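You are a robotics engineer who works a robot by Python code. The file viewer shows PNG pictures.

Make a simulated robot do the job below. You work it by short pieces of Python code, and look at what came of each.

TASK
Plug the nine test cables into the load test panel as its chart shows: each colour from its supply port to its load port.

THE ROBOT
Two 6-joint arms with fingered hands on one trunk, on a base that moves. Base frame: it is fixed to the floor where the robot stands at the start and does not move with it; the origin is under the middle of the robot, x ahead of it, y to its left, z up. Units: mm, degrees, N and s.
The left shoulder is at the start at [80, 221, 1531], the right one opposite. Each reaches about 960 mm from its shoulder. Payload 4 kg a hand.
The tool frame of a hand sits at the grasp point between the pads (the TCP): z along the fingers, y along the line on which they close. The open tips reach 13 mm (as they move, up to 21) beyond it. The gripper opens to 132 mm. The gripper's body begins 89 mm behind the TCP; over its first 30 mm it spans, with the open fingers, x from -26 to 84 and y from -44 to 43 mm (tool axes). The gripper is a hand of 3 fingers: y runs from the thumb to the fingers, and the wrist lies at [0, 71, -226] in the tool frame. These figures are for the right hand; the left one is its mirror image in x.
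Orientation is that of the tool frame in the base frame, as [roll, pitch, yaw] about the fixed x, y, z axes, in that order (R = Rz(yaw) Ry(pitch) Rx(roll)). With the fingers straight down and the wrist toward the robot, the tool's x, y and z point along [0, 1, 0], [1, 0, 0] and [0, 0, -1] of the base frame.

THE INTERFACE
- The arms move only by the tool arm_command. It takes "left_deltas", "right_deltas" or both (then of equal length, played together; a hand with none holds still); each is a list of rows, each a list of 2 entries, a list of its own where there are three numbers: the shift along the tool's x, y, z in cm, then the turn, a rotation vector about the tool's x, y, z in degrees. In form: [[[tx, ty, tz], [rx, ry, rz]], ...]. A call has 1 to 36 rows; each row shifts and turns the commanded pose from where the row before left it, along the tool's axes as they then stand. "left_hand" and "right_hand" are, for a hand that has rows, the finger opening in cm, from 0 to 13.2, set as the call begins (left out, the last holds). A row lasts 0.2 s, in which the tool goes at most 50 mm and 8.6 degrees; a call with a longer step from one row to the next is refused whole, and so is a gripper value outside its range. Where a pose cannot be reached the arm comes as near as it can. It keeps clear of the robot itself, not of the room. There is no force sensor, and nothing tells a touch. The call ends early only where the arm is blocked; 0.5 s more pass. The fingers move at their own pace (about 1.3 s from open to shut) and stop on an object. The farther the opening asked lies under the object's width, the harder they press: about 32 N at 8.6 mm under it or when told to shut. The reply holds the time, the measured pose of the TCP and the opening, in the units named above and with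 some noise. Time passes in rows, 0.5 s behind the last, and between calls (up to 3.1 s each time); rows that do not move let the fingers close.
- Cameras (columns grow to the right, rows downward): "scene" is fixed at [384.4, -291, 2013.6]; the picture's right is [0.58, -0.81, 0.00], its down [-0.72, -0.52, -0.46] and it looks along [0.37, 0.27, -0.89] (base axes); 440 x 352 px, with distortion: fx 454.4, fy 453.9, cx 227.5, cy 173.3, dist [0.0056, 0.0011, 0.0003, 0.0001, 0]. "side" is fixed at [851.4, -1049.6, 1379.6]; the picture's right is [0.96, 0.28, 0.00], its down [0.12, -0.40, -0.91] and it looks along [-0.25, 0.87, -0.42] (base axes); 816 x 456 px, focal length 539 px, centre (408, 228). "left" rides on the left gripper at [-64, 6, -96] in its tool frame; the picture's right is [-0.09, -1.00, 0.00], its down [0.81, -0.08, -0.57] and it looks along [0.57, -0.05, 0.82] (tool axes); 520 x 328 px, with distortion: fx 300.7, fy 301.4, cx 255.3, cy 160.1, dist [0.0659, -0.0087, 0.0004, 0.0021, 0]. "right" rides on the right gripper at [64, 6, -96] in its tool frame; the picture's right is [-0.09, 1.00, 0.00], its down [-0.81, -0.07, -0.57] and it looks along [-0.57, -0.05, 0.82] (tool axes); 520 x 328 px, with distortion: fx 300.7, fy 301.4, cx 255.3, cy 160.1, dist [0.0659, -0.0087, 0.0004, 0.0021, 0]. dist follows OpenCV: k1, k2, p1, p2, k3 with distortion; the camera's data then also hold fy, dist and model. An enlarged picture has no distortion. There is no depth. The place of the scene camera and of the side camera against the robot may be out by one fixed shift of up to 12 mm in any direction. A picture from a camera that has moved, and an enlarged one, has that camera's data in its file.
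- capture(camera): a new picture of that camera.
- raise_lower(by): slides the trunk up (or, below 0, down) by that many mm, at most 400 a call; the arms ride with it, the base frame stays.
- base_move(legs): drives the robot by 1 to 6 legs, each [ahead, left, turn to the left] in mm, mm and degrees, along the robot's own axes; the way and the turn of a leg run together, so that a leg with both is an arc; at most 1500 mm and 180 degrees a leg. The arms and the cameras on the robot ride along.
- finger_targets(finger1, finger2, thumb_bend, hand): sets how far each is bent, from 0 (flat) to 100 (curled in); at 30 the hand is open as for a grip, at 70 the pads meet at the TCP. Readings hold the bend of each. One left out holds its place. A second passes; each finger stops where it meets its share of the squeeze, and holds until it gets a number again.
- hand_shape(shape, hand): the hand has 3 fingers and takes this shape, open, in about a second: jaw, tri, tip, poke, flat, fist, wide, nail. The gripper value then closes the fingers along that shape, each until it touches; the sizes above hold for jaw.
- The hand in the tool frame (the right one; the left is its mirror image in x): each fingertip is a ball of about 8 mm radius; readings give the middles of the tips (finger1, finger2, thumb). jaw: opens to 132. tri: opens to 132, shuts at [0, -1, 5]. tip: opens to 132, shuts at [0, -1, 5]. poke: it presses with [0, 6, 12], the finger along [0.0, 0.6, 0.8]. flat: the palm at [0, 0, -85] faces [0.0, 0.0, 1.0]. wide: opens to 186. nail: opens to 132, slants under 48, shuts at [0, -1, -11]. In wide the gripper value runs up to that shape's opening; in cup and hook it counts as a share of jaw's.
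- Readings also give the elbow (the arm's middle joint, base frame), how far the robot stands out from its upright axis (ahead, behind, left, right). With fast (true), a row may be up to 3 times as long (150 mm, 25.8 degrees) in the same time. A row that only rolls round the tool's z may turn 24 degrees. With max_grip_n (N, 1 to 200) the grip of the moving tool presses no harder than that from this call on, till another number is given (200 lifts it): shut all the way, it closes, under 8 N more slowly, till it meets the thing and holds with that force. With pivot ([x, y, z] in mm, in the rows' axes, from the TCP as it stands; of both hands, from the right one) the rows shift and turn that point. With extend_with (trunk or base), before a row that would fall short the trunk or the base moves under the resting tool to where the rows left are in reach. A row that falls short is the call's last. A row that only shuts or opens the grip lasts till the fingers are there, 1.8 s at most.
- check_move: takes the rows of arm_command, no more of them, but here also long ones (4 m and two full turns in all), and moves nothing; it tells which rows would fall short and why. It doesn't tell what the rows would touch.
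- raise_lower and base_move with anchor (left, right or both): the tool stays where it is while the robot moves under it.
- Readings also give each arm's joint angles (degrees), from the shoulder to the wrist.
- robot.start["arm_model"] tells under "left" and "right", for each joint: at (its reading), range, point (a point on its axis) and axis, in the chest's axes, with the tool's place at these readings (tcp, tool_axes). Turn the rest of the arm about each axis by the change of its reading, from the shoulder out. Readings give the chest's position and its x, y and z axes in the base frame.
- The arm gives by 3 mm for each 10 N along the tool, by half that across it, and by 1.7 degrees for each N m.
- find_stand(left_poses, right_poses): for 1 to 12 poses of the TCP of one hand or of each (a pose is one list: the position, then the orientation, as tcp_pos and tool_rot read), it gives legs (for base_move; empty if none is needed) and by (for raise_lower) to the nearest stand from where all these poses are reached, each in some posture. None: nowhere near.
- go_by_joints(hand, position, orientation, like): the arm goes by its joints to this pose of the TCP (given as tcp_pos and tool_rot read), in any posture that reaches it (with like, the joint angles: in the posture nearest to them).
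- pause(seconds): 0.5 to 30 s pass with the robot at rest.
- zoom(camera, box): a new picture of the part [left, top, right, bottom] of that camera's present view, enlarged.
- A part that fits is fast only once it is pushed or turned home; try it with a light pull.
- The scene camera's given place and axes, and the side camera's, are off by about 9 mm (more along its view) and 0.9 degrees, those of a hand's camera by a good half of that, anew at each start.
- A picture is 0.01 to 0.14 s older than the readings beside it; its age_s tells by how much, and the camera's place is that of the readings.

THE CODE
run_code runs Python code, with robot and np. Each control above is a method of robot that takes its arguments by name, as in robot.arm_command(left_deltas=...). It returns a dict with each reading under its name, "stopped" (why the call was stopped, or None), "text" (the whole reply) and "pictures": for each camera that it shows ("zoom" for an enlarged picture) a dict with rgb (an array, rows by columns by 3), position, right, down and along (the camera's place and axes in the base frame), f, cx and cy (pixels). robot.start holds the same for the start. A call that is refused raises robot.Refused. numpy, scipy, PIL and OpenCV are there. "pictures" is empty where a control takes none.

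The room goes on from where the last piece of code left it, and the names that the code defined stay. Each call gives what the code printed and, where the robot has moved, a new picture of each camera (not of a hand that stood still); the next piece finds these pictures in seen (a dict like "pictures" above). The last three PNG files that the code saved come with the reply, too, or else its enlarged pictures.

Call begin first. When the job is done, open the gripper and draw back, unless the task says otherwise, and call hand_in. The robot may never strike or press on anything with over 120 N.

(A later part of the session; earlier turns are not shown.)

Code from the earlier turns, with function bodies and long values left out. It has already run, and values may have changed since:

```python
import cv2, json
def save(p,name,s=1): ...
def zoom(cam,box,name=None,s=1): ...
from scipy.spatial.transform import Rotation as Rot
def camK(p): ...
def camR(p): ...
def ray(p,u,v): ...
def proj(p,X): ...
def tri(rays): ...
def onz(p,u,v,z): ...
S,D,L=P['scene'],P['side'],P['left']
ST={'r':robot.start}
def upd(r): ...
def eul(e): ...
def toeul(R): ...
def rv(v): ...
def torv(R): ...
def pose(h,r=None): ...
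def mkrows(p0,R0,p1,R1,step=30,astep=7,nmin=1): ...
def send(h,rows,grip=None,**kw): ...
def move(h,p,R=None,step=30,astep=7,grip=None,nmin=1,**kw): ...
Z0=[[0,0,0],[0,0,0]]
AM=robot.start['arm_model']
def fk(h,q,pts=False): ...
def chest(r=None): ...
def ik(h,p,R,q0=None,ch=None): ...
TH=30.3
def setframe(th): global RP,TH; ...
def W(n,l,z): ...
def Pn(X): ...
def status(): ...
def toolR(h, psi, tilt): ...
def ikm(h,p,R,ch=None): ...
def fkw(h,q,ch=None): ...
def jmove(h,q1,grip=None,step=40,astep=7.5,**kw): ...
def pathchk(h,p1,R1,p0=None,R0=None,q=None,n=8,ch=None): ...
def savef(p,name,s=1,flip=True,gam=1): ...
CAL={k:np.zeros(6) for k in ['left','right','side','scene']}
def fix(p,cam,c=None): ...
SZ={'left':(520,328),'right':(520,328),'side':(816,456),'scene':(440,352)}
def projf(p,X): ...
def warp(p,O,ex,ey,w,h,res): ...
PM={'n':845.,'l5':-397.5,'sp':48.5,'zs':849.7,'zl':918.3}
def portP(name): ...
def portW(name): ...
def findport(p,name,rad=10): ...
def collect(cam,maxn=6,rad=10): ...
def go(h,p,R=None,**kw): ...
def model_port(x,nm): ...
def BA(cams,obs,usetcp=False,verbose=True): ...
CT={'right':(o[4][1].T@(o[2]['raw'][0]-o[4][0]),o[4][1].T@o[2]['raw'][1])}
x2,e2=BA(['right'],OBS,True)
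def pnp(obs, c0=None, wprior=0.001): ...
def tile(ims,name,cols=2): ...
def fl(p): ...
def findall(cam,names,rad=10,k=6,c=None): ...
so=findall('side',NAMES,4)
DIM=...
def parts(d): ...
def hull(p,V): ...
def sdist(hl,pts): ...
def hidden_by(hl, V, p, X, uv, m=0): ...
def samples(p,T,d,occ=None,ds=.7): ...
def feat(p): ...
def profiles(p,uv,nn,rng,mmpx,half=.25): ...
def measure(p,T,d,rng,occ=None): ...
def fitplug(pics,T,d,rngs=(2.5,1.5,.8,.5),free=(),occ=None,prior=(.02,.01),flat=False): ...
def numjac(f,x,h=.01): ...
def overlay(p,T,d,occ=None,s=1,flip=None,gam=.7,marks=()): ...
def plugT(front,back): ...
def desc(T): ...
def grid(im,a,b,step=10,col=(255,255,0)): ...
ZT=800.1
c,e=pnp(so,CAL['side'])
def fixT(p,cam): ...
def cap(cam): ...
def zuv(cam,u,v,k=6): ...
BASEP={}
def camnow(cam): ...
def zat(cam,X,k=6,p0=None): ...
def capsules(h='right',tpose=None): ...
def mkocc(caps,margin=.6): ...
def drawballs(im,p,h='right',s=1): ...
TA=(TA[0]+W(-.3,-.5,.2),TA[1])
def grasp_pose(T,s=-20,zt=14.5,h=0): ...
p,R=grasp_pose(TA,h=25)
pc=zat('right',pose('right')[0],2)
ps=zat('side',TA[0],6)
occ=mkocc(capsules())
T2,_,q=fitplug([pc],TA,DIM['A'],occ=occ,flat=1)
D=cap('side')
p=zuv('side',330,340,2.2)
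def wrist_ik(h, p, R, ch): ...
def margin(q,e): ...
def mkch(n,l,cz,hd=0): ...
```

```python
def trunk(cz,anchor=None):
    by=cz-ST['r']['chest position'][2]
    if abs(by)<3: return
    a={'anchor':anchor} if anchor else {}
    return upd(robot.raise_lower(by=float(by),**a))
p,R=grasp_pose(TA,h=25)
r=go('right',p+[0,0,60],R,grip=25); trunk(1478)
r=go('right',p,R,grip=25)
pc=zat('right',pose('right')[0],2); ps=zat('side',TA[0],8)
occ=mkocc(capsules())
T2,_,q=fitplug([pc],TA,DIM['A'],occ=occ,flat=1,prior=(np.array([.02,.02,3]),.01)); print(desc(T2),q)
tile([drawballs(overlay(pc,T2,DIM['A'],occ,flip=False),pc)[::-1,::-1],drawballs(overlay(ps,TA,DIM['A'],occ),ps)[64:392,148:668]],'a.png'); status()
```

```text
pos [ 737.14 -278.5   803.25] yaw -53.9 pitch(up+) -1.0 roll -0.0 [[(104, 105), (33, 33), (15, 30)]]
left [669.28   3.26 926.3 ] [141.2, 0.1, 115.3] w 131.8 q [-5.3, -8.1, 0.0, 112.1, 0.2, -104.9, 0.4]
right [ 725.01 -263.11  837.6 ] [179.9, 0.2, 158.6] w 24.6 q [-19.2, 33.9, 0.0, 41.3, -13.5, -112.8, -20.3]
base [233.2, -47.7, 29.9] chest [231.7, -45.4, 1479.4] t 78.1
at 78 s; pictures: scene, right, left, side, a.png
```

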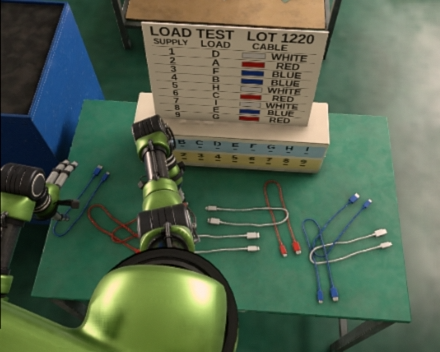

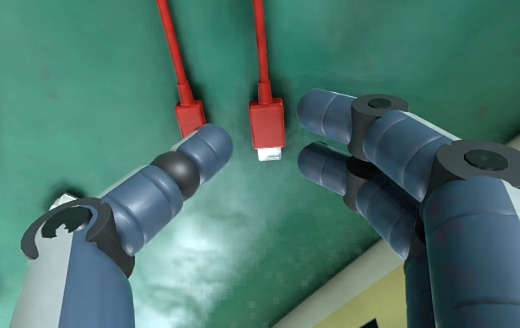

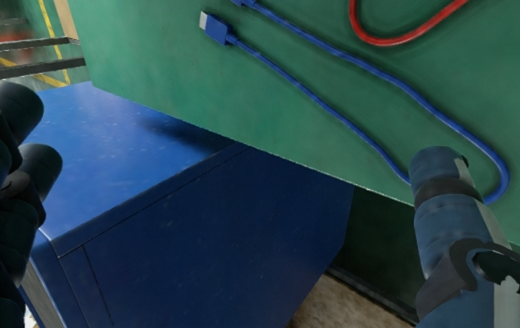

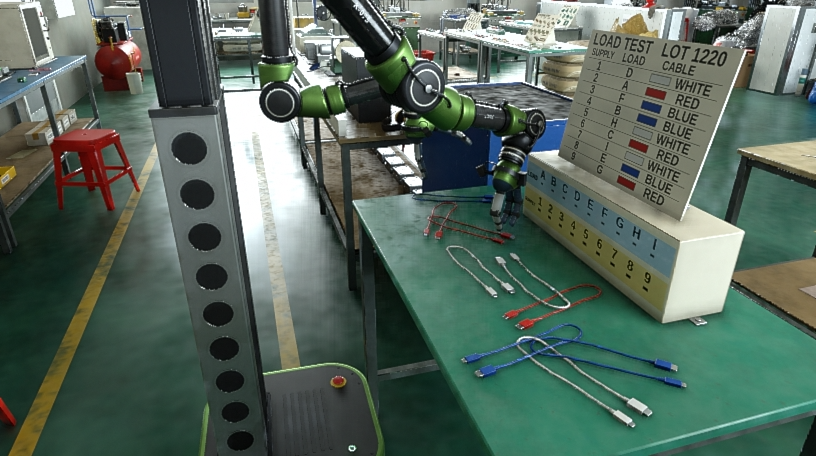

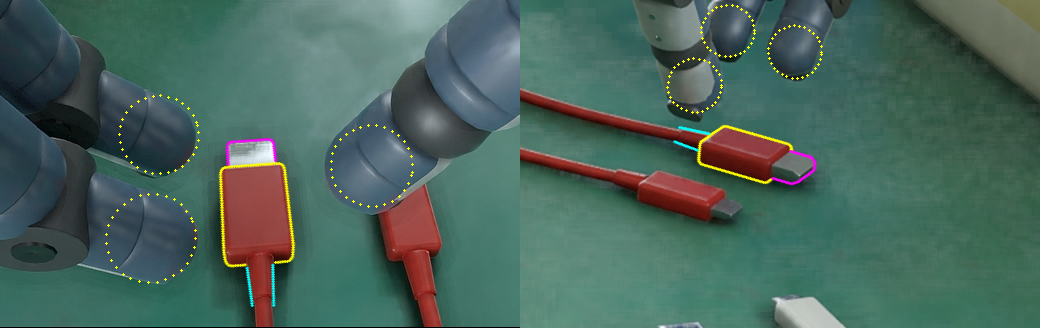

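```python
def settle(h,p,R=None,tol=.3,n=3,**kw):
    R=pose(h)[1] if R is None else R
    for i in range(n):
        p0,R0=pose(h)
        if np.linalg.norm(p0-p)<tol and np.linalg.norm(torv(R0.T@R))<.25: break
        send(h,mkrows(p0,R0,np.array(p,float),R)+[Z0],**kw)
def rel(h,dw,n=1,extra=1,**kw):
    p0,R0=pose(h); return send(h,mkrows(p0,R0,p0+np.array(dw,float),R0,nmin=n)+[Z0]*extra,**kw)
p,R=grasp_pose(TA,s=-20,h=4)
r=move('right',p,R,step=8); print(Pn(pose('right')[0]-p)); settle('right',p,R); print(Pn(pose('right')[0]-p))
for i in range(6):
    r=rel('right',[0,0,-1]); print(Pn(pose('right')[0]),r['right_tool_rot'],r['right_fingertips'])
ps=zat('side',TA[0]+TA[1]@[-20,0,0],12);pc=zat('right',TA[0]+TA[1]@[-20,0,0],2.5)
tile([overlay(pc,None,None),overlay(ps,None,None)],'a.png')
```

```text
[-0.79  0.92  0.3 ]
[ 1.02  0.61 -0.3 ]
[ 725.64 -263.03  816.8 ] [-179.8, 0.1, 158.5] [[11.3, 20.6, 4.8], [-12.2, 19.6, 5.3], [-0.2, -22.3, 4.3]]
[ 725.31 -263.18  814.8 ] [-179.7, 0.1, 158.6] [[11.3, 20.6, 4.8], [-12.2, 19.6, 5.3], [-0.2, -22.3, 4.3]]
[ 726.48 -263.21  814.8 ] [-179.7, 0.1, 158.5] [[11.3, 20.6, 4.8], [-12.2, 19.6, 5.3], [-0.2, -22.3, 4.3]]
[ 726.4  -263.15  814.8 ] [-179.8, 0.1, 158.5] [[11.3, 20.6, 4.8], [-12.2, 19.6, 5.3], [-0.2, -22.3, 4.3]]
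[ 726.36 -263.02  814.6 ] [-179.8, 0.1, 158.5] [[11.3, 20.6, 4.8], [-12.2, 19.6, 5.3], [-0.2, -22.3, 4.3]]
[ 726.31 -263.1   814.5 ] [-179.8, 0.1, 158.6] [[11.3, 20.6, 4.8], [-12.2, 19.6, 5.3], [-0.2, -22.3, 4.3]]
at 85 s; pictures: scene, right, side, a.png
```

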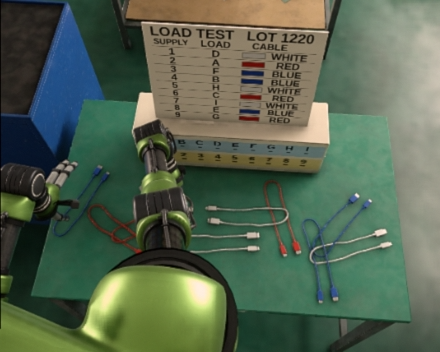

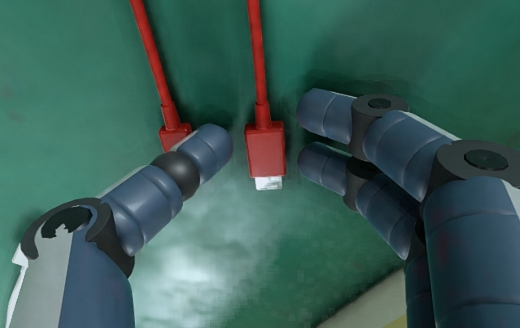

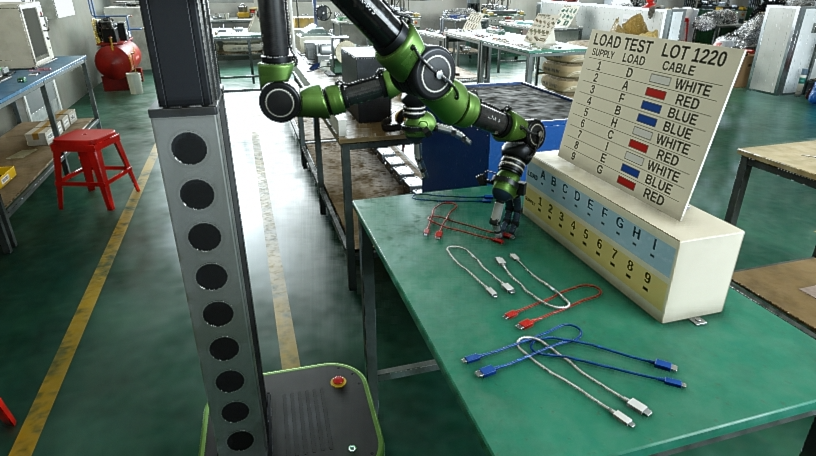

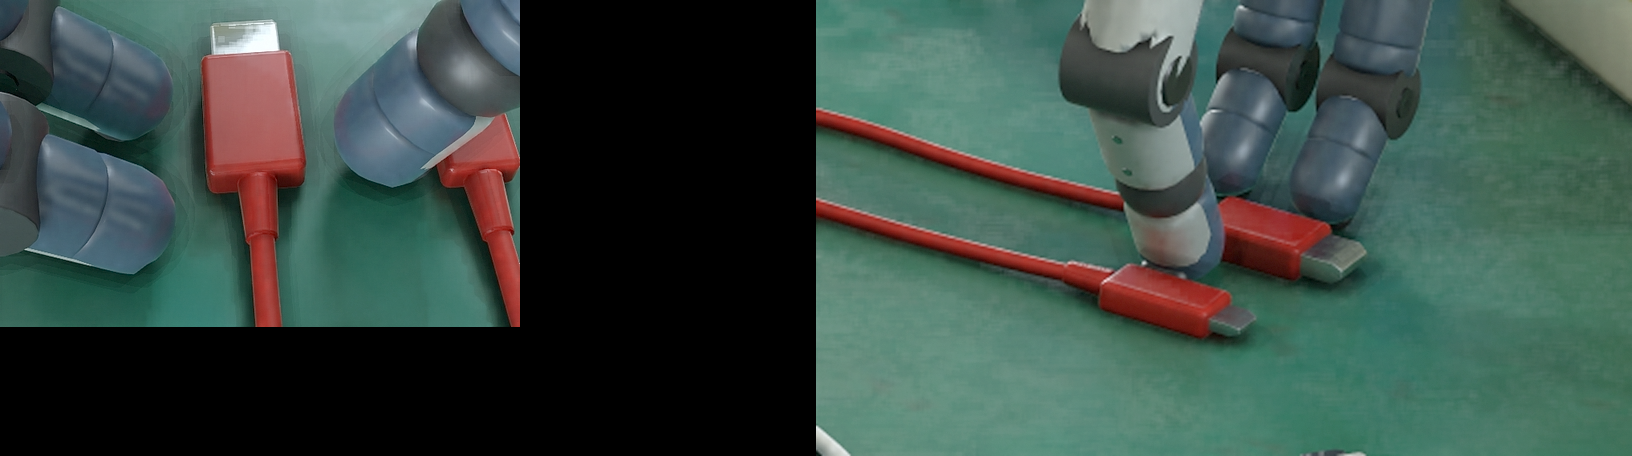

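```python
def fing(): r=ST['r']; return 'w %.1f tips %s'%(r['right_grip_width'],r['right_fingertips'])
def look2(T,d,name='a.png',kh=2.5,ks=10,fit=True,rngs=(2.5,1.5,.8,.5),c=-14):
    X=T[0]+T[1]@[c,0,0]; pc=zat('right',X,kh); ps=zat('side',X,ks); occ=mkocc(capsules()); q=None
    if fit: T,_,q=fitplug([pc,ps],T,d,rngs,occ=occ); print(desc(T),q)
    return T,[overlay(pc,T if fit else None,d,occ),overlay(ps,T if fit else None,d,occ)[64:392,148:668]]
r=rel('right',[0,0,2.5])
r=send('right',[Z0]*3,grip=0,max_grip_n=8); print(Pn(pose('right')[0]),fing())
_,i1=look2(TA,DIM['A'],fit=False)
r=rel('right',[0,0,16],n=4); print(Pn(pose('right')[0]),fing())
T1=(TA[0]+[0,0,14],TA[1])
_,i2=look2(T1,DIM['A'],fit=False)
tile(i1+i2,'a.png')
```

```text
[ 725.55 -262.62  816.  ] w 9.1 tips [[12.0, 7.3, 6.3], [-12.1, 13.8, 4.8], [0.2, -14.6, 4.1]]
[ 725.29 -263.4   830.6 ] w 0.0 tips [[13.0, 2.1, 4.6], [-11.7, 4.0, 4.1], [0.1, -5.1, 4.0]]
at 89 s; pictures: scene, right, side, a.png
```

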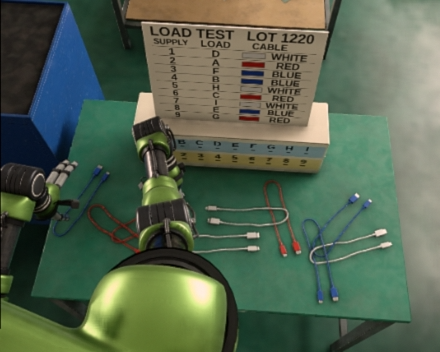

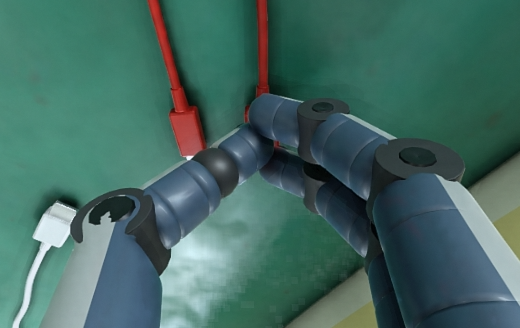

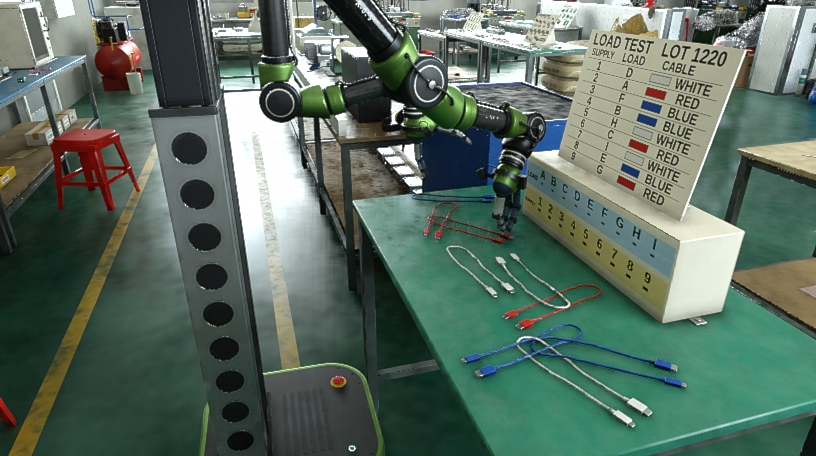

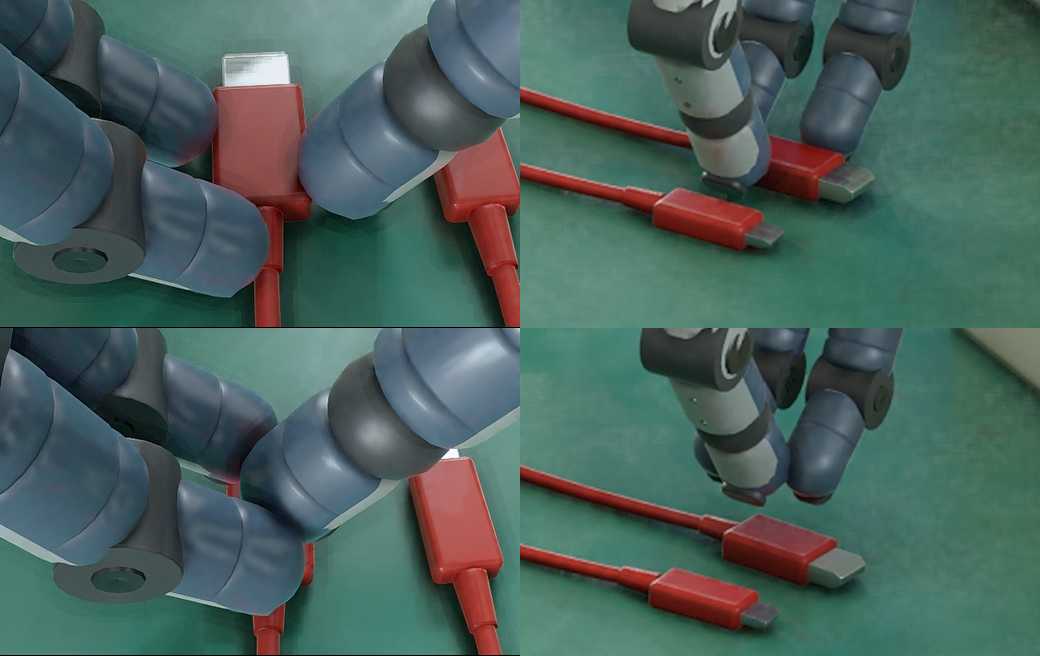

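```python
r=rel('right',[0,0,10]); r=upd(robot.hand_shape(shape='nail',hand='right')); r=send('right',[Z0]*3,grip=26,max_grip_n=200)
def fit_table(T,d,side=True,rngs=(3,2,1,.6),k=2.5):
    X=T[0]+T[1]@[-12,0,0]; pics=[zat('right',X,k)]+([zat('side',X,10)] if side else []); occ=mkocc(capsules())
    T,_,q=fitplug(pics,T,d,rngs,occ=occ); print(desc(T),q)
    return T,[overlay(pics[0],T,d,occ)]+([overlay(pics[1],T,d,occ)[64:392,148:668]] if side else [])
TA,i0=fit_table(TA,DIM['A'])
p,R=grasp_pose(TA,s=-20,zt=1.3,h=8); r=move('right',p,R,step=10); settle('right',p,R,.5,2); print(Pn(pose('right')[0]-p))
r=rel('right',[0,0,-10.5],n=3); print(Pn(pose('right')[0]),fing())
r=send('right',[Z0]*3,grip=0,max_grip_n=5); print(Pn(pose('right')[0]),fing())
_,i1=look2(TA,DIM['A'],fit=False)
r=rel('right',[0,0,16],n=2); print(Pn(pose('right')[0]),fing())
T1=(TA[0]+[0,0,14],TA[1])
_,i2=look2(T1,DIM['A'],fit=False)
tile(i0+i1+i2,'a.png')
```

```text
pos [ 733.82 -280.44  804.09] yaw -59.0 pitch(up+) -0.1 roll -0.9 [[(105, 105), (28, 33), (24, 30)], [(77, 86), (32, 36), (17, 23)]]
[-1.21 -1.66 -1.6 ]
[ 721.69 -265.75  799.7 ] w 25.8 tips [[12.1, 20.1, -11.6], [-12.1, 21.4, -10.1], [0.3, -22.5, -12.3]]
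[ 721.74 -265.66  799.8 ] w 9.9 tips [[12.8, 8.8, -11.3], [-11.8, 14.1, -10.8], [-0.2, -14.6, -13.2]]
[ 722.64 -263.86  807.4 ] w 9.5 tips [[12.8, 8.8, -11.3], [-11.8, 14.1, -10.8], [0.3, -14.8, -11.8]]
at 100 s; pictures: scene, right, side, a.png
```

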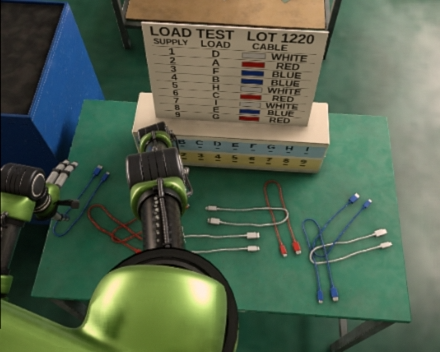

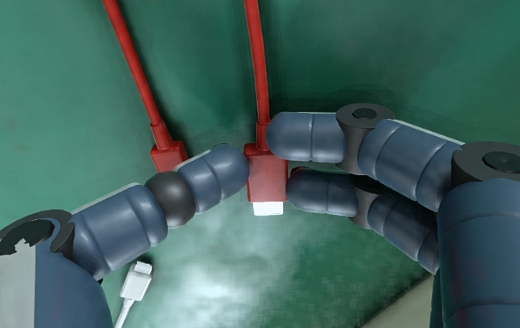

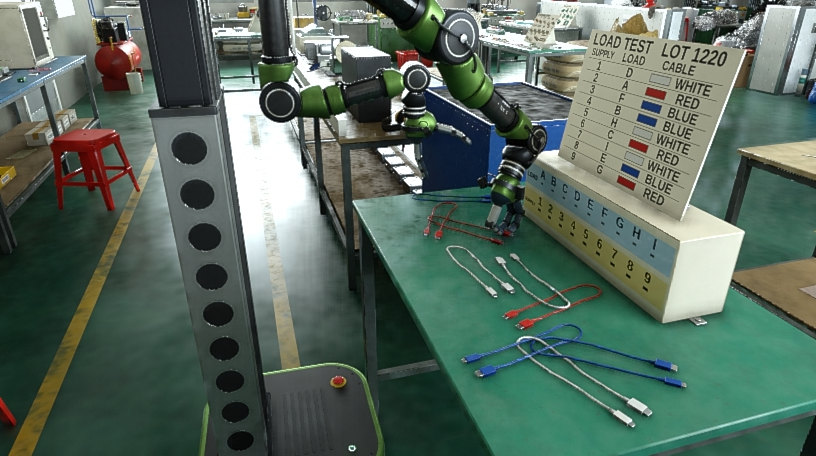

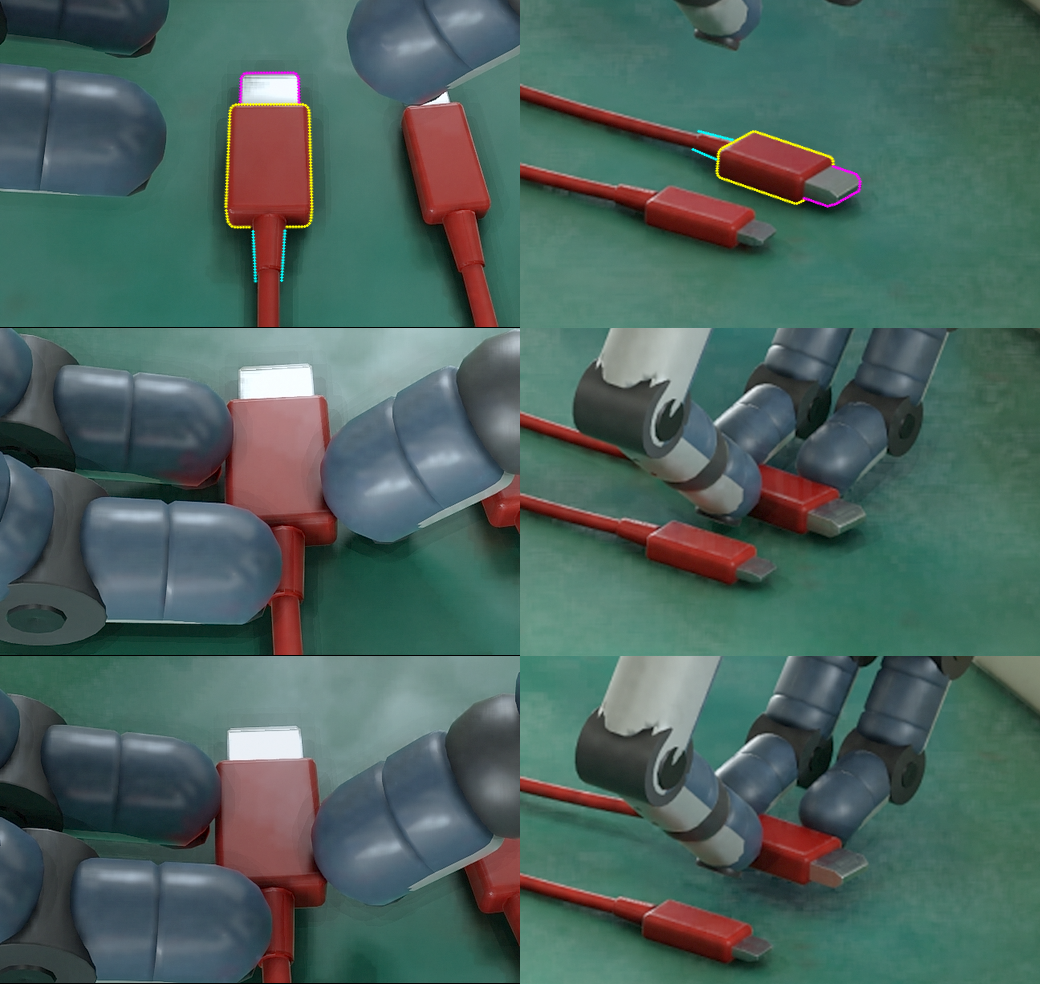

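```python
def inhand(T,h='right'):
    tp,tR=pose(h); return tR.T@(T[0]-tp),tR.T@T[1]
def fromhand(G,h='right'):
    tp,tR=pose(h); return tp+tR@G[0],tR@G[1]
G0R=np.array([[-1,0,0],[0,1,0],[0,0,-1.]])
def gdesc(G): return 'inhand %s rot(roll,pitch,yaw in plug axes) %s'%(G[0],torv(G0R.T@G[1]))
G=(np.array([-20,0,-4.5]),G0R)
T,i1=look2(fromhand(G),DIM['A']); G=inhand(T); print(gdesc(G)); status()
r=rel('right',[0,0,40],n=5); print(fing())
T,i2=look2(fromhand(G),DIM['A']); G=inhand(T); print(gdesc(G)); status()
tile(i1+i2,'a.png')
```

```text
pos [ 732.25 -281.74  811.79] yaw -61.0 pitch(up+) 1.1 roll -0.9 [[(53, 56), (30, 30), (12, 14)], [(51, 53), (25, 37), (0, 0)]]
inhand [-20.27  -0.93  -4.42] rot(roll,pitch,yaw in plug axes) [-0.87 -1.14 -1.88]
left [669.14   3.23 926.4 ] [141.2, 0.1, 115.3] w 131.8 q [-5.3, -8.2, 0.0, 112.2, 0.2, -104.9, 0.4]
right [ 722.64 -263.86  807.4 ] [180.0, -0.1, 153.1] w 9.5 q [-18.3, 51.4, 0.0, 0.5, -9.4, -90.8, -11.4]
base [233.2, -47.7, 29.9] chest [232.0, -44.4, 1478.1] t 100.0
w 9.5 tips [[12.8, 8.8, -11.3], [-11.8, 14.1, -10.8], [0.3, -14.8, -11.8]]
pos [ 733.54 -281.28  814.23] yaw -61.2 pitch(up+) 1.3 roll -1.8 [[(31, 56), (28, 30), (11, 14)], [(48, 48), (18, 36), (0, 0)]]
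inhand [-19.28  -0.91  -5.29] rot(roll,pitch,yaw in plug axes) [-1.35 -1.41 -2.05]
left [669.33   3.34 926.2 ] [141.2, 0.1, 115.3] w 131.8 q [-5.3, -8.2, 0.0, 112.1, 0.2, -104.9, 0.4]
right [ 724.4  -264.26  809.  ] [-179.5, -0.2, 153.0] w 9.5 q [-18.3, 50.7, 0.0, 2.7, -9.3, -92.8, -11.8]
base [233.2, -47.7, 29.9] chest [232.1, -44.1, 1478.1] t 101.0
at 101 s; pictures: scene, side, a.png
```

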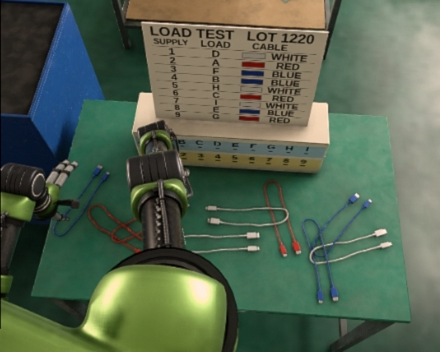

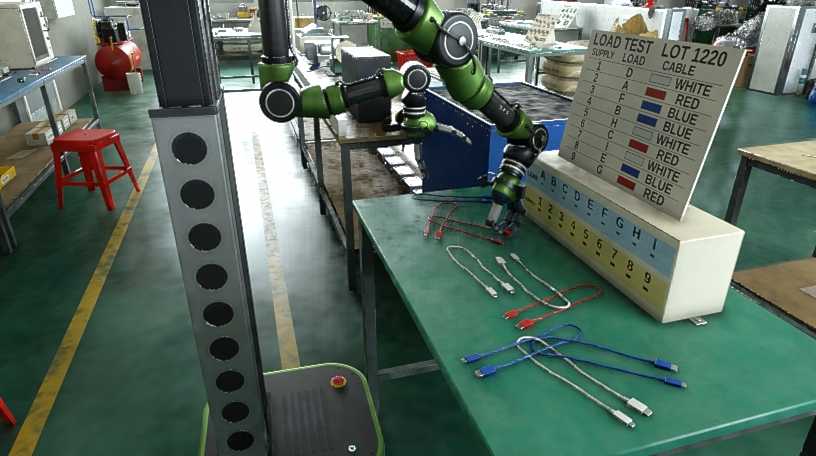

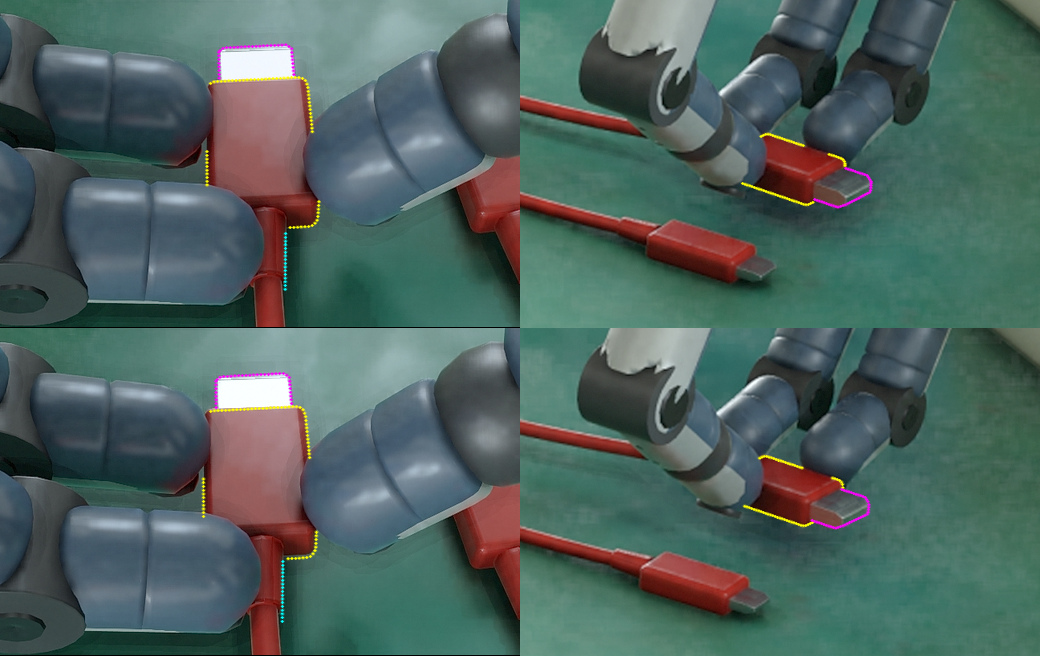

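```python
print([l for l in r['text'].split('\n') if 'reach' in l or 'short' in l])
def upd(r):
    if 'right_tcp_pos' in r: ST['r']=r
    if r.get('stopped'): print('STOPPED:',r['stopped'])
    for l in r.get('text','').split('\n'):
        if 'reach' in l or 'short' in l or 'block' in l or 'bump' in l: print('!!',l)
    return r
r=trunk(1545); print(fing())
p,R=pose('right'); p1=p+W(0,-10,10); q,e=ik('right',p1,R,[-18,35,0,35,-10,-100,-12]); print(q,e)
r=upd(robot.go_by_joints(hand='right',position=list(map(float,p1)),orientation=list(map(float,toeul(R))),like=list(map(float,q))))
status(); print(fing())
T,i2=look2(fromhand(G),DIM['A']); G=inhand(T); print(gdesc(G)); tile(i2,'a.png')
```

```text
['right hand out of reach, approached as far as the arm can: row 1 (row 1: joint 3 at its end (1 is at the shoulder); short by 6.0 mm and 0.0 degrees)']
w 8.7 tips [[12.8, 8.8, -11.3], [-12.4, 15.1, -9.4], [0.1, -13.3, -12.2]]
[ -17.08   38.46    0.     29.55  -10.5  -107.26  -15.51] 4.304569228626771e-13
left [669.7    3.94 993.3 ] [141.2, 0.1, 115.3] w 131.8 q [-5.2, -8.1, 0.0, 112.0, 0.2, -104.8, 0.4]
right [ 723.84 -273.6   885.5 ] [-179.5, -0.2, 153.0] w 0.2 q [-17.4, 37.5, 0.0, 31.2, -10.4, -107.7, -15.3]
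base [233.2, -47.7, 29.9] chest [232.0, -44.1, 1546.0] t 104.0
w 0.2 tips [[12.3, 3.6, -10.5], [-12.2, 4.8, -12.1], [0.8, -5.1, -12.6]]
pos [ 733.05 -289.19  890.59] yaw -63.1 pitch(up+) -8.4 roll 9.6 [[(3, 11), (0, 11), (0, 0)], [(6, 21), (8, 36), (0, 0)]]
inhand [-18.09  -0.12  -5.15] rot(roll,pitch,yaw in plug axes) [10.42  7.85 -4.56]
at 104 s; pictures: scene, right, left, side, a.png
```

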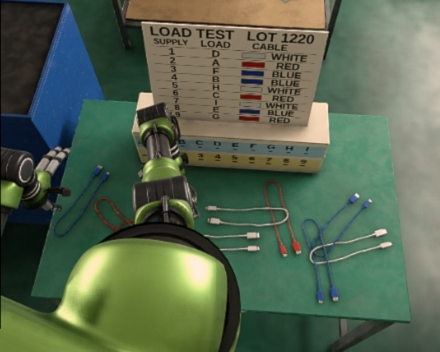

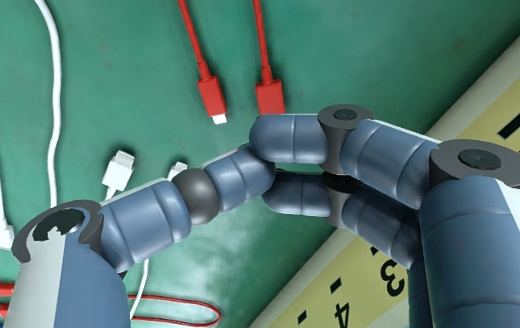

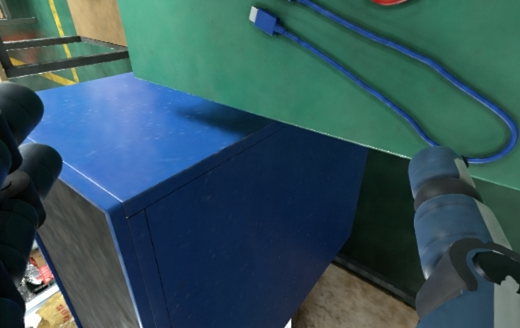

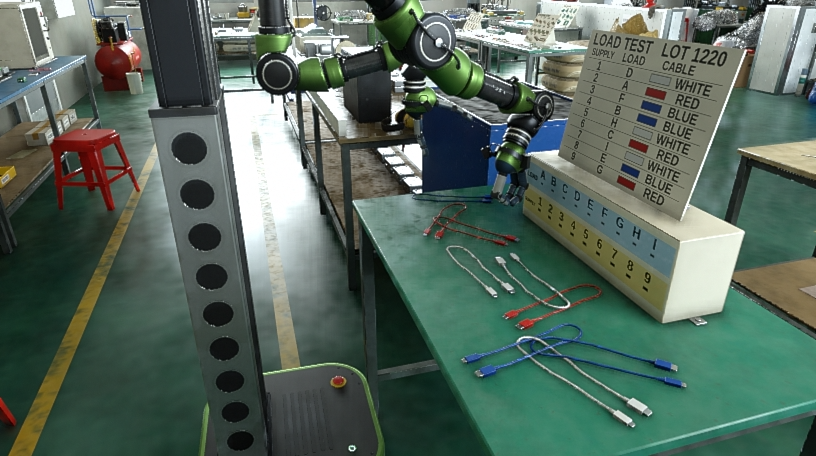

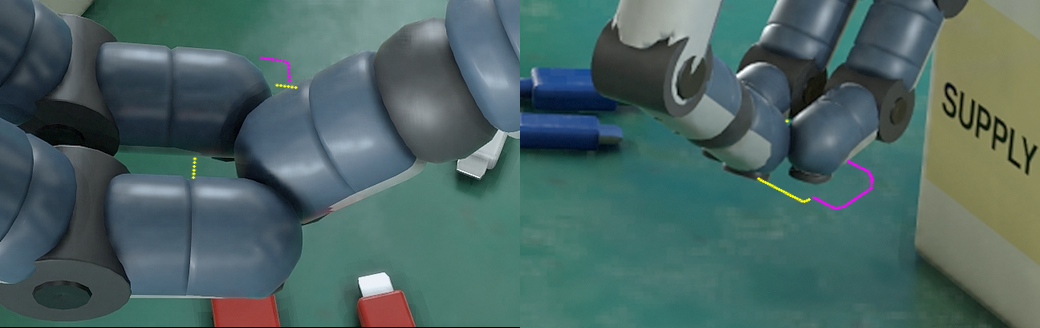

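```python
def _u(v): v=np.array(v,float); return v/np.linalg.norm(v)
def _rot(a,deg):
    t=np.radians(deg); K=np.array([[0,-a[2],a[1]],[a[2],0,-a[0]],[-a[1],a[0],0]]); return np.eye(3)+np.sin(t)*K+(1-np.cos(t))*K@K
def _ang(a,u,v):
    u=u-a*(a@u); v=v-a*(a@v); return np.degrees(np.arctan2(a@np.cross(u,v),u@v))
KM={}
for h in ('left','right'):
    m=AM[h]; p,R,pts=fk(h,np.array([0,0,0,0,0,-90,0.]),True); ax=[]; Rr=np.eye(3); q0=[0,0,0,0,0,-90,0.]
    for i in range(7):
        if i==2: ax.append(None); continue
        a=_u(m['axis'][i]); ax.append(Rr@a); Rr=Rr@_rot(a,q0[i]-m['at'][i])
    KM[h]=dict(R0=Rot.from_matrix(R).as_matrix(),w=R.T@(pts[5]-p),S=pts[1],E=pts[3],Wr=pts[5],ax=ax)
def fik(h,p,R,ch=None,q7ref=None):
    cp,cR=ch or chest(); k=KM[h]; ax=k['ax']; Rl=cR.T@R; w=cR.T@(p-cp)+Rl@k['w']-k['S']
    L1=np.linalg.norm(k['E']-k['S']);L2=np.linalg.norm(k['Wr']-k['E']); D=np.linalg.norm(w)
    q1=_ang(ax[0],np.cross(ax[1],[0,0,-1.]),w)
    if abs(q1)>107: q1-=180*np.sign(q1)
    R1=_rot(ax[0],q1); over=max(D-(L1+L2),0)
    bend=np.degrees(np.arccos(np.clip((D*D-L1*L1-L2*L2)/(2*L1*L2),-1,1)))
    q4=bend-_ang(ax[3],k['E']-k['S'],k['Wr']-k['E']); R4=_rot(ax[3],q4)
    q2=_ang(ax[1],k['E']-k['S']+R4@(k['Wr']-k['E']),R1.T@w)
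    Rr=(R1@_rot(ax[1],q2)@R4).T@Rl@k['R0'].T; v=Rr@ax[6]
    sg=np.sign((_rot(ax[5],90)@ax[6])@ax[4]); q6=-np.degrees(np.arccos(np.clip(sg*(v@ax[4]),-1,1))); R6=_rot(ax[5],q6+90)
    q5=_ang(ax[4],R6@ax[6],v); R7=(_rot(ax[4],q5)@R6).T@Rr; q7=_ang(ax[6],ax[5],R7@ax[5])
    q=np.array([q1,q2,0,q4,q5,q6,q7])
    mg=min((q4-25)/2-over/2,147-q4,115+q6,172-abs(q7),107-abs(q1),q2+60,164-abs(q5),-q6-15)
    return q,mg
print(fik('right',*pose('right')),ST['r']['right_joint angles'],fik('left',*pose('left')),ST['r']['left_joint angles'])
PL={'B1':(770,-35,-28),'R1':(720,-275,-58),'R2':(560,-205,-125),'W1':(610,-490,-92),'W2':(680,-385,88),'R3':(600,-600,-170),'B2':(745,-795,-45),'B3':(480,-695,178),'W3':(635,-850,-76)}
def bestcz(n,l,hd,poses,czs=(1585,1550,1510,1470,1430)):
    return max((min(fik('right',p,R,mkch(n,l,cz,hd))[1] for p,R in poses),cz) for cz in czs)
for st in [(172,-165,-2),(260,-330,0),(260,-330,15),(260,-330,30),(200,-330,30),(220,-330,45),(260,-450,15)]:
    o={k:bestcz(*st,[(W(a,b,z),toolR('right',ps,0)) for z in (805,850)]) for k,(a,b,ps) in PL.items()}
    ins=[bestcz(*st,[(W(nn,ll,z),toolR('right',0,6)) for nn in (770,816) for z in (845,935)]) for ll in (-232,-432,-632)]
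    print(st,' '.join('%s:%d@%d'%(k,v[0],v[1]) for k,v in o.items()),'| ins',[(int(a),b) for a,b in ins])
```

```text
(array([ -17.13,   39.16,    0.  ,   27.68,  -10.38, -106.03,  -15.24]), np.float64(1.3383970801861267)) [-17.4, 37.5, 0.0, 31.2, -10.4, -107.7, -15.3] (array([  -5.43,   -7.42,    0.  ,  111.11,    0.03, -104.94,    0.68]), np.float64(10.064544701606536)) [-5.2, -8.1, 0.0, 112.0, 0.2, -104.8, 0.4]
(172, -165, -2) B1:-48@1430 R1:-3@1470 R2:13@1550 W1:0@1550 W2:-3@1585 R3:7@1550 B2:-32@1430 B3:5@1550 W3:-24@1430 | ins [(4, 1430), (14, 1430), (12, 1430)]
(260, -330, 0) B1:-67@1430 R1:-7@1470 R2:21@1510 W1:2@1585 W2:31@1470 R3:17@1585 B2:13@1470 B3:8@1585 W3:8@1550 | ins [(-6, 1470), (10, 1550), (21, 1510)]
(260, -330, 15) B1:-43@1430 R1:2@1550 R2:24@1510 W1:1@1585 W2:33@1470 R3:13@1585 B2:15@1510 B3:4@1585 W3:12@1550 | ins [(-2, 1510), (14, 1585), (25, 1510)]
(260, -330, 30) B1:-18@1430 R1:4@1585 R2:27@1550 W1:2@1585 W2:30@1470 R3:8@1585 B2:18@1470 B3:-9@1585 W3:15@1510 | ins [(4, 1585), (17, 1585), (29, 1510)]
(200, -330, 30) B1:-34@1430 R1:1@1550 R2:24@1550 W1:1@1585 W2:25@1510 R3:10@1585 B2:16@1470 B3:4@1585 W3:13@1510 | ins [(1, 1550), (15, 1550), (25, 1510)]
(220, -330, 45) B1:-6@1430 R1:3@1585 R2:26@1550 W1:2@1585 W2:16@1510 R3:5@1585 B2:18@1470 B3:-9@1585 W3:6@1430 | ins [(6, 1585), (21, 1585), (29, 1510)]
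(260, -450, 15) B1:-87@1430 R1:-3@1470 R2:22@1430 W1:6@1585 W2:36@1430 R3:27@1585 B2:15@1550 B3:14@1585 W3:13@1585 | ins [(-9, 1430), (4, 1550), (18, 1550)]
at 104 s; pictures: none, as the robot has not moved
```

```python
r=rel('right',W(-60,0,60),n=3,grip=30,max_grip_n=200)
r=jmove('right',[10,-28,0,123,0,-103,0]); r=jmove('left',[-5,-30,0,125,0,-103,0]); status()
def basePn():
    b=ST['r']['robot x, y, heading']; v=Pn([b[0],b[1],0]); return np.array([v[0],v[1],b[2]-TH])
def bmove(n,l):
    b=basePn(); d=rv([0,0,-b[2]])@np.array([n-b[0],l-b[1],0]); r=upd(robot.base_move(legs=[[float(d[0]),float(d[1]),0.]])); print('base',basePn()); return r
def bturn(hd):
    r=upd(robot.base_move(legs=[[0.,0.,float(hd-basePn()[2])]])); print('base',basePn()); return r
bmove(140,-170); bmove(150,-335); bturn(35); bmove(250,-335); status()
```

```text
!! right hand out of reach, approached as far as the arm can: row 1 (row 1: joint 5 at its end (1 is at the shoulder); short by 9.0 mm and 0.0 degrees)
left [506.46  26.02 964.6 ] [148.0, -0.1, 114.9] w 131.8 q [-4.9, -29.8, 0.0, 124.9, -0.1, -103.1, -0.2]
right [ 497.19 -441.91  957.2 ] [148.3, -0.1, 110.2] w 29.0 q [10.5, -27.5, 0.0, 122.4, 0.0, -103.2, -0.6]
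base [233.2, -47.7, 29.9] chest [230.6, -44.8, 1544.9] t 110.1
base [ 137.84 -167.51   -2.  ]
base [ 146.96 -334.69   -2.1 ]
base [ 148.1  -334.93   34.  ]
base [ 248.21 -334.16   34.2 ]
left [407.08  15.33 965.4 ] [148.0, -0.1, 151.4] w 131.8 q [-4.9, -29.8, 0.0, 125.0, -0.1, -103.2, -0.2]
right [ 679.06 -365.35  957.7 ] [148.3, -0.1, 146.5] w 29.0 q [10.5, -27.5, 0.0, 122.4, 0.0, -103.2, -0.6]
base [388.1, -150.5, 66.4] chest [386.9, -150.8, 1545.6] t 118.0
at 118 s; pictures: scene, right, left, side
```

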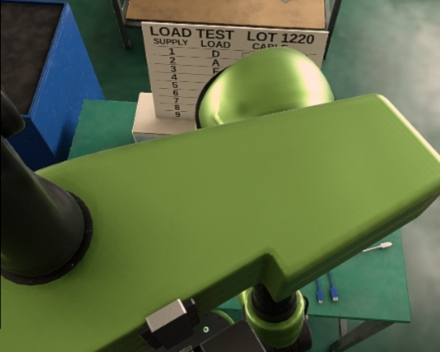

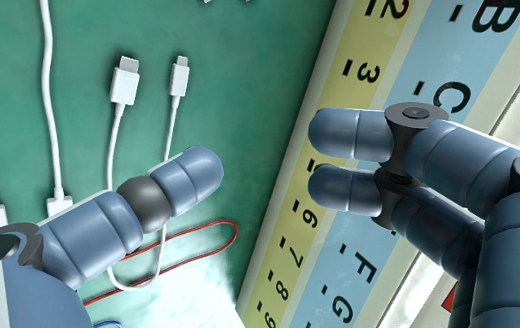

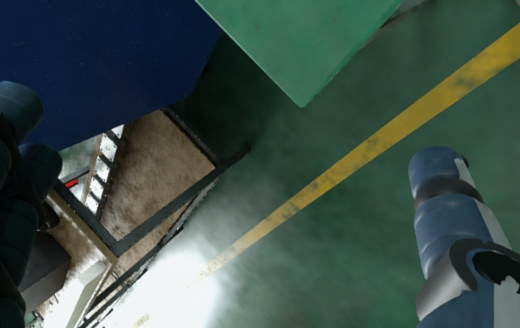

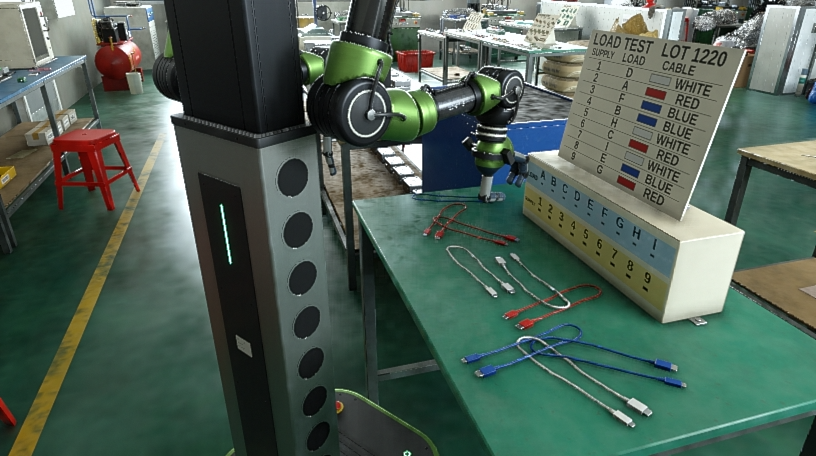

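```python
def pathm(h,p1,R1,p0=None,R0=None,ch=None,n=10):
    if p0 is None: p0,R0=pose(h)
    w=torv(R0.T@R1); m=[];qs=[]
    for i in range(1,n+1):
        q,mg=fik(h,p0+(p1-p0)*i/n,R0@rv(w*i/n),ch); m.append(mg); qs.append(q)
    qs=np.array(qs); jump=np.abs(np.diff(qs,axis=0)).max() if n>1 else 0
    return (min(m) if jump<90 else -99),q
def go(h,p,R=None,mm=-1,**kw):
    R=pose(h)[1] if R is None else R; p=np.array(p,float)
    m,q=pathm(h,p,R)
    if m<mm: raise RuntimeError('UNREACHABLE margin %.1f q %s'%(m,q.round()))
    return move(h,p,R,**kw)
trunk(1580)
r=go('right',W(700,-365,900),toolR('right',0,6)); r=go('right',W(785,-357,860)); status()
def campnp(names):
    p0=camnow('right'); out=[]
    for nm in names:
        p=zat('right',portW(nm),5,p0); d=findport(p,nm,4)
        if d: out.append((nm,p,d['uv']))
    c,e=pnp(out,CAL['right'],1e-3); pp=fix(out[0][1],'right',c)
    Rc=CT['right'][1]@rv(CAL['right'][3:]); pc=CT['right'][0]+CT['right'][1]@CAL['right'][:3]
    tR=camR(pp)@Rc.T; return pp['position']-tR@pc,tR,len(out)
p0=pose('right')[0]; acc=np.zeros(3)
for d in [(0,0,0),(0,.5,0),(0,.5,0),(0,.5,0),(0,.5,0),(0,-.5,0),(0,-.5,0),(0,-.5,0),(0,-.5,0),(0,0,.5),(0,0,.5),(0,0,.5),(0,0,.5),(0,0,-.5),(0,0,-.5),(0,0,-.5),(0,0,-.5),(2,0,0),(2,0,0),(2,0,0),(2,0,0),(2,0,0),(-10,0,0)]:
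    r=rel('right',W(*d),extra=0); acc+=d; print(acc,Pn(pose('right')[0]-p0),r['right_tool_rot'],r['time'])
```

```text
left [409.25  15.39 999.3 ] [148.1, 0.0, 151.2] w 131.8 q [-4.9, -29.8, 0.0, 125.3, -0.1, -103.5, -0.2]
right [ 786.07 -355.68  862.4 ] [180.0, 5.7, -147.8] w 29.0 q [4.1, 1.8, 0.0, 74.9, -36.6, -94.2, -54.8]
base [388.3, -150.4, 66.4] chest [388.7, -148.7, 1578.9] t 123.3
[0. 0. 0.] [-0.41 -0.09  0.3 ] [-180.0, 5.7, -147.9] 123.5
[0.  0.5 0. ] [-0.22  0.02  0.1 ] [-180.0, 5.7, -147.9] 123.8
[0. 1. 0.] [-0.36 -0.01  0.2 ] [-180.0, 5.7, -147.9] 124.1
[0.  1.5 0. ] [ 0.16  0.25 -0.4 ] [-180.0, 5.7, -147.9] 124.6
[0. 2. 0.] [ 0.35  0.37 -0.5 ] [-180.0, 5.7, -147.9] 124.8
[0.  1.5 0. ] [-0.94  1.89 -0.3 ] [-180.0, 5.7, -147.9] 125.1
[0. 1. 0.] [-1.5   0.24 -0.6 ] [-180.0, 5.7, -147.9] 125.4
[0.  0.5 0. ] [ 0.02 -0.72 -0.9 ] [-180.0, 5.7, -147.9] 126.0
[0. 0. 0.] [ 0.08 -1.   -1.  ] [-180.0, 5.8, -147.9] 126.3
[0.  0.  0.5] [-0.4  -1.76 -1.  ] [-180.0, 5.7, -147.9] 126.6
[0. 0. 1.] [-0.11 -1.11  0.9 ] [-180.0, 5.8, -147.9] 127.1
[0.  0.  1.5] [-0.28 -1.01  1.  ] [-180.0, 5.7, -147.9] 127.3
[0. 0. 2.] [-0.45 -0.9   1.6 ] [-180.0, 5.7, -147.9] 127.9
[0.  0.  1.5] [-0.31 -0.87  1.6 ] [-180.0, 5.7, -147.9] 128.1
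[0. 0. 1.] [-0.31 -0.87  1.6 ] [-180.0, 5.8, -147.9] 128.5
[0.  0.  0.5] [-0.84 -0.77  0.2 ] [-180.0, 5.7, -147.9] 129.0
[0. 0. 0.] [-0.92 -0.72 -0.1 ] [-180.0, 5.7, -147.9] 129.3
[2. 0. 0.] [ 1.58 -0.87 -1.3 ] [-180.0, 5.7, -147.9] 130.0
[4. 0. 0.] [ 3.58 -1.07 -1.6 ] [-180.0, 5.7, -147.9] 130.6
[6. 0. 0.] [ 5.16 -1.   -0.2 ] [-180.0, 5.7, -147.9] 131.4
[8. 0. 0.] [ 7.01 -0.87 -1.  ] [-180.0, 5.7, -147.9] 132.0
[10.  0.  0.] [ 9.36 -0.34  0.4 ] [-180.0, 5.7, -147.9] 132.7
[0. 0. 0.] [-0.14 -1.92  0.5 ] [-180.0, 5.8, -147.9] 133.4
at 133 s; pictures: scene, right, left, side
```

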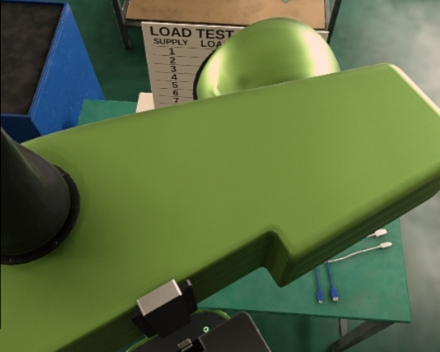

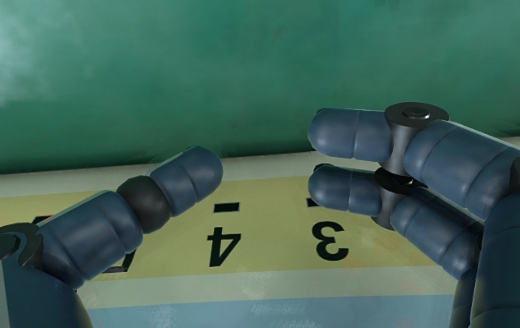

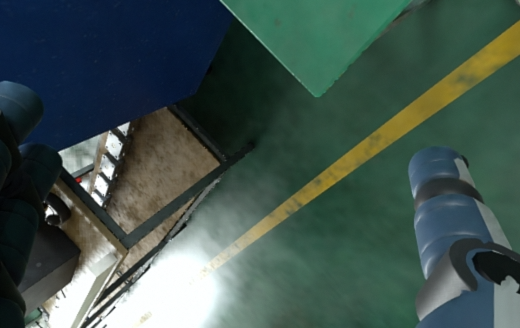

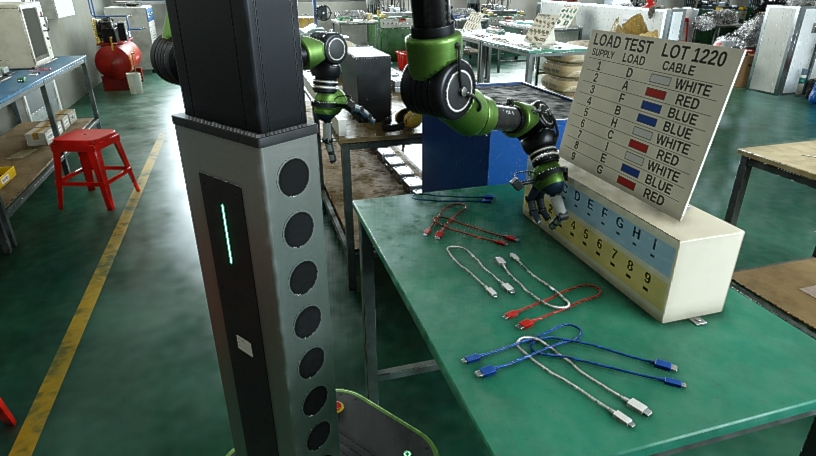

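```python
r=go('right',W(780,-357,925),grip=120); r=send('right',[Z0]*3)
nm=['2','4','5','C','D']
c0=campnp(nm); p0=pose('right')[0]; print(Pn(c0[0]-p0),c0[2]); acc=np.zeros(3)
for d in [(0,0,0),(0,.5,0),(0,.5,0),(0,.5,0),(0,.5,0),(0,-.5,0),(0,-.5,0),(0,-.5,0),(0,-.5,0),(0,0,.5),(0,0,.5),(0,0,.5),(0,0,.5),(0,0,-.5),(0,0,-.5),(0,0,-.5),(0,0,-.5),(2,0,0),(2,0,0),(2,0,0),(-6,0,0)]:
    r=rel('right',W(*d),extra=1); acc+=d; c=campnp(nm); print(acc,'read',Pn(pose('right')[0]-p0),'cam',Pn(c[0]-c0[0]),torv(RP.T@c[1]@c0[1].T@RP),c[2],r['time'])
```

```text
[-0.41  0.23 -0.74] 5
[0. 0. 0.] read [0. 0. 0.] cam [-0.01  0.    0.  ] [ 0.   -0.01 -0.  ] 5 135.8
[0.  0.5 0. ] read [-0.14 -0.03  0.  ] cam [-0.05 -0.01  0.  ] [0. 0. 0.] 5 136.3
[0. 1. 0.] read [-0.23  0.38  0.3 ] cam [-0.2   0.39  0.44] [ 0.01 -0.    0.  ] 5 137.0
[0.  1.5 0. ] read [ 0.33  0.15 -1.7 ] cam [-0.36  0.67 -0.26] [0. 0. 0.] 5 137.5
[0. 2. 0.] read [ 0.8   2.21 -2.1 ] cam [ 0.02  2.18 -0.55] [-0.02  0.02  0.  ] 5 138.0
[0.  1.5 0. ] read [ 0.97  2.11 -1.8 ] cam [ 0.25  2.22 -0.27] [ 0.01 -0.01  0.01] 5 138.5
[0. 1. 0.] read [ 1.16  1.28 -2.3 ] cam [ 0.69  1.35 -0.69] [-0.01  0.   -0.01] 5 139.1
[0.  0.5 0. ] read [ 1.34 -0.49 -0.5 ] cam [ 0.95 -0.15 -0.19] [0.01 0.   0.  ] 5 139.7
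[0. 0. 0.] read [ 1.38 -0.63 -0.6 ] cam [ 0.99 -0.41 -0.23] [0. 0. 0.] 5 140.1
[0.  0.  0.5] read [ 1.18 -0.39 -0.2 ] cam [ 0.78 -0.07  0.16] [ 0.   -0.01  0.  ] 5 140.6
[0. 0. 1.] read [1.43 0.4  0.5 ] cam [0.71 0.45 1.53] [ 0.01 -0.02  0.01] 5 141.2
[0.  0.  1.5] read [1.29 0.37 0.6 ] cam [0.57 0.41 1.67] [0.   0.   0.01] 5 141.6
[0. 0. 2.] read [1.38 0.31 0.6 ] cam [0.57 0.38 1.64] [-0.    0.01  0.01] 5 142.1
[0.  0.  1.5] read [1.38 0.31 0.6 ] cam [0.6  0.4  1.66] [-0.    0.01  0.01] 5 142.6
[0. 0. 1.] read [0.58 1.29 0.3 ] cam [0.34 0.77 1.02] [ 0. -0. -0.] 5 143.2
[0.  0.  0.5] read [0.46 1.48 0.  ] cam [0.16 1.   0.62] [ 0.   -0.01  0.01] 5 143.7
[0. 0. 0.] read [ 0.87  1.58 -0.8 ] cam [0.86 0.45 0.01] [-0.01  0.02 -0.  ] 5 144.2
[2. 0. 0.] read [ 2.96  1.33 -0.9 ] cam [2.53 0.84 0.27] [-0.01  0.02  0.01] 5 144.8
[4. 0. 0.] read [ 4.64  0.62 -0.9 ] cam [4.38 0.3  0.57] [-0.    0.02  0.02] 5 145.4
[6. 0. 0.] read [ 5.93  0.4  -0.7 ] cam [ 6.29 -0.4  -0.46] [0.01 0.01 0.02] 5 146.0
[0. 0. 0.] read [ 0.37  0.59 -1.2 ] cam [ 0.93 -0.37 -0.66] [-0.   -0.05 -0.03] 5 146.7
at 147 s; pictures: scene, right, side, 421_zoom.png, 422_zoom.png, 423_zoom.png
```

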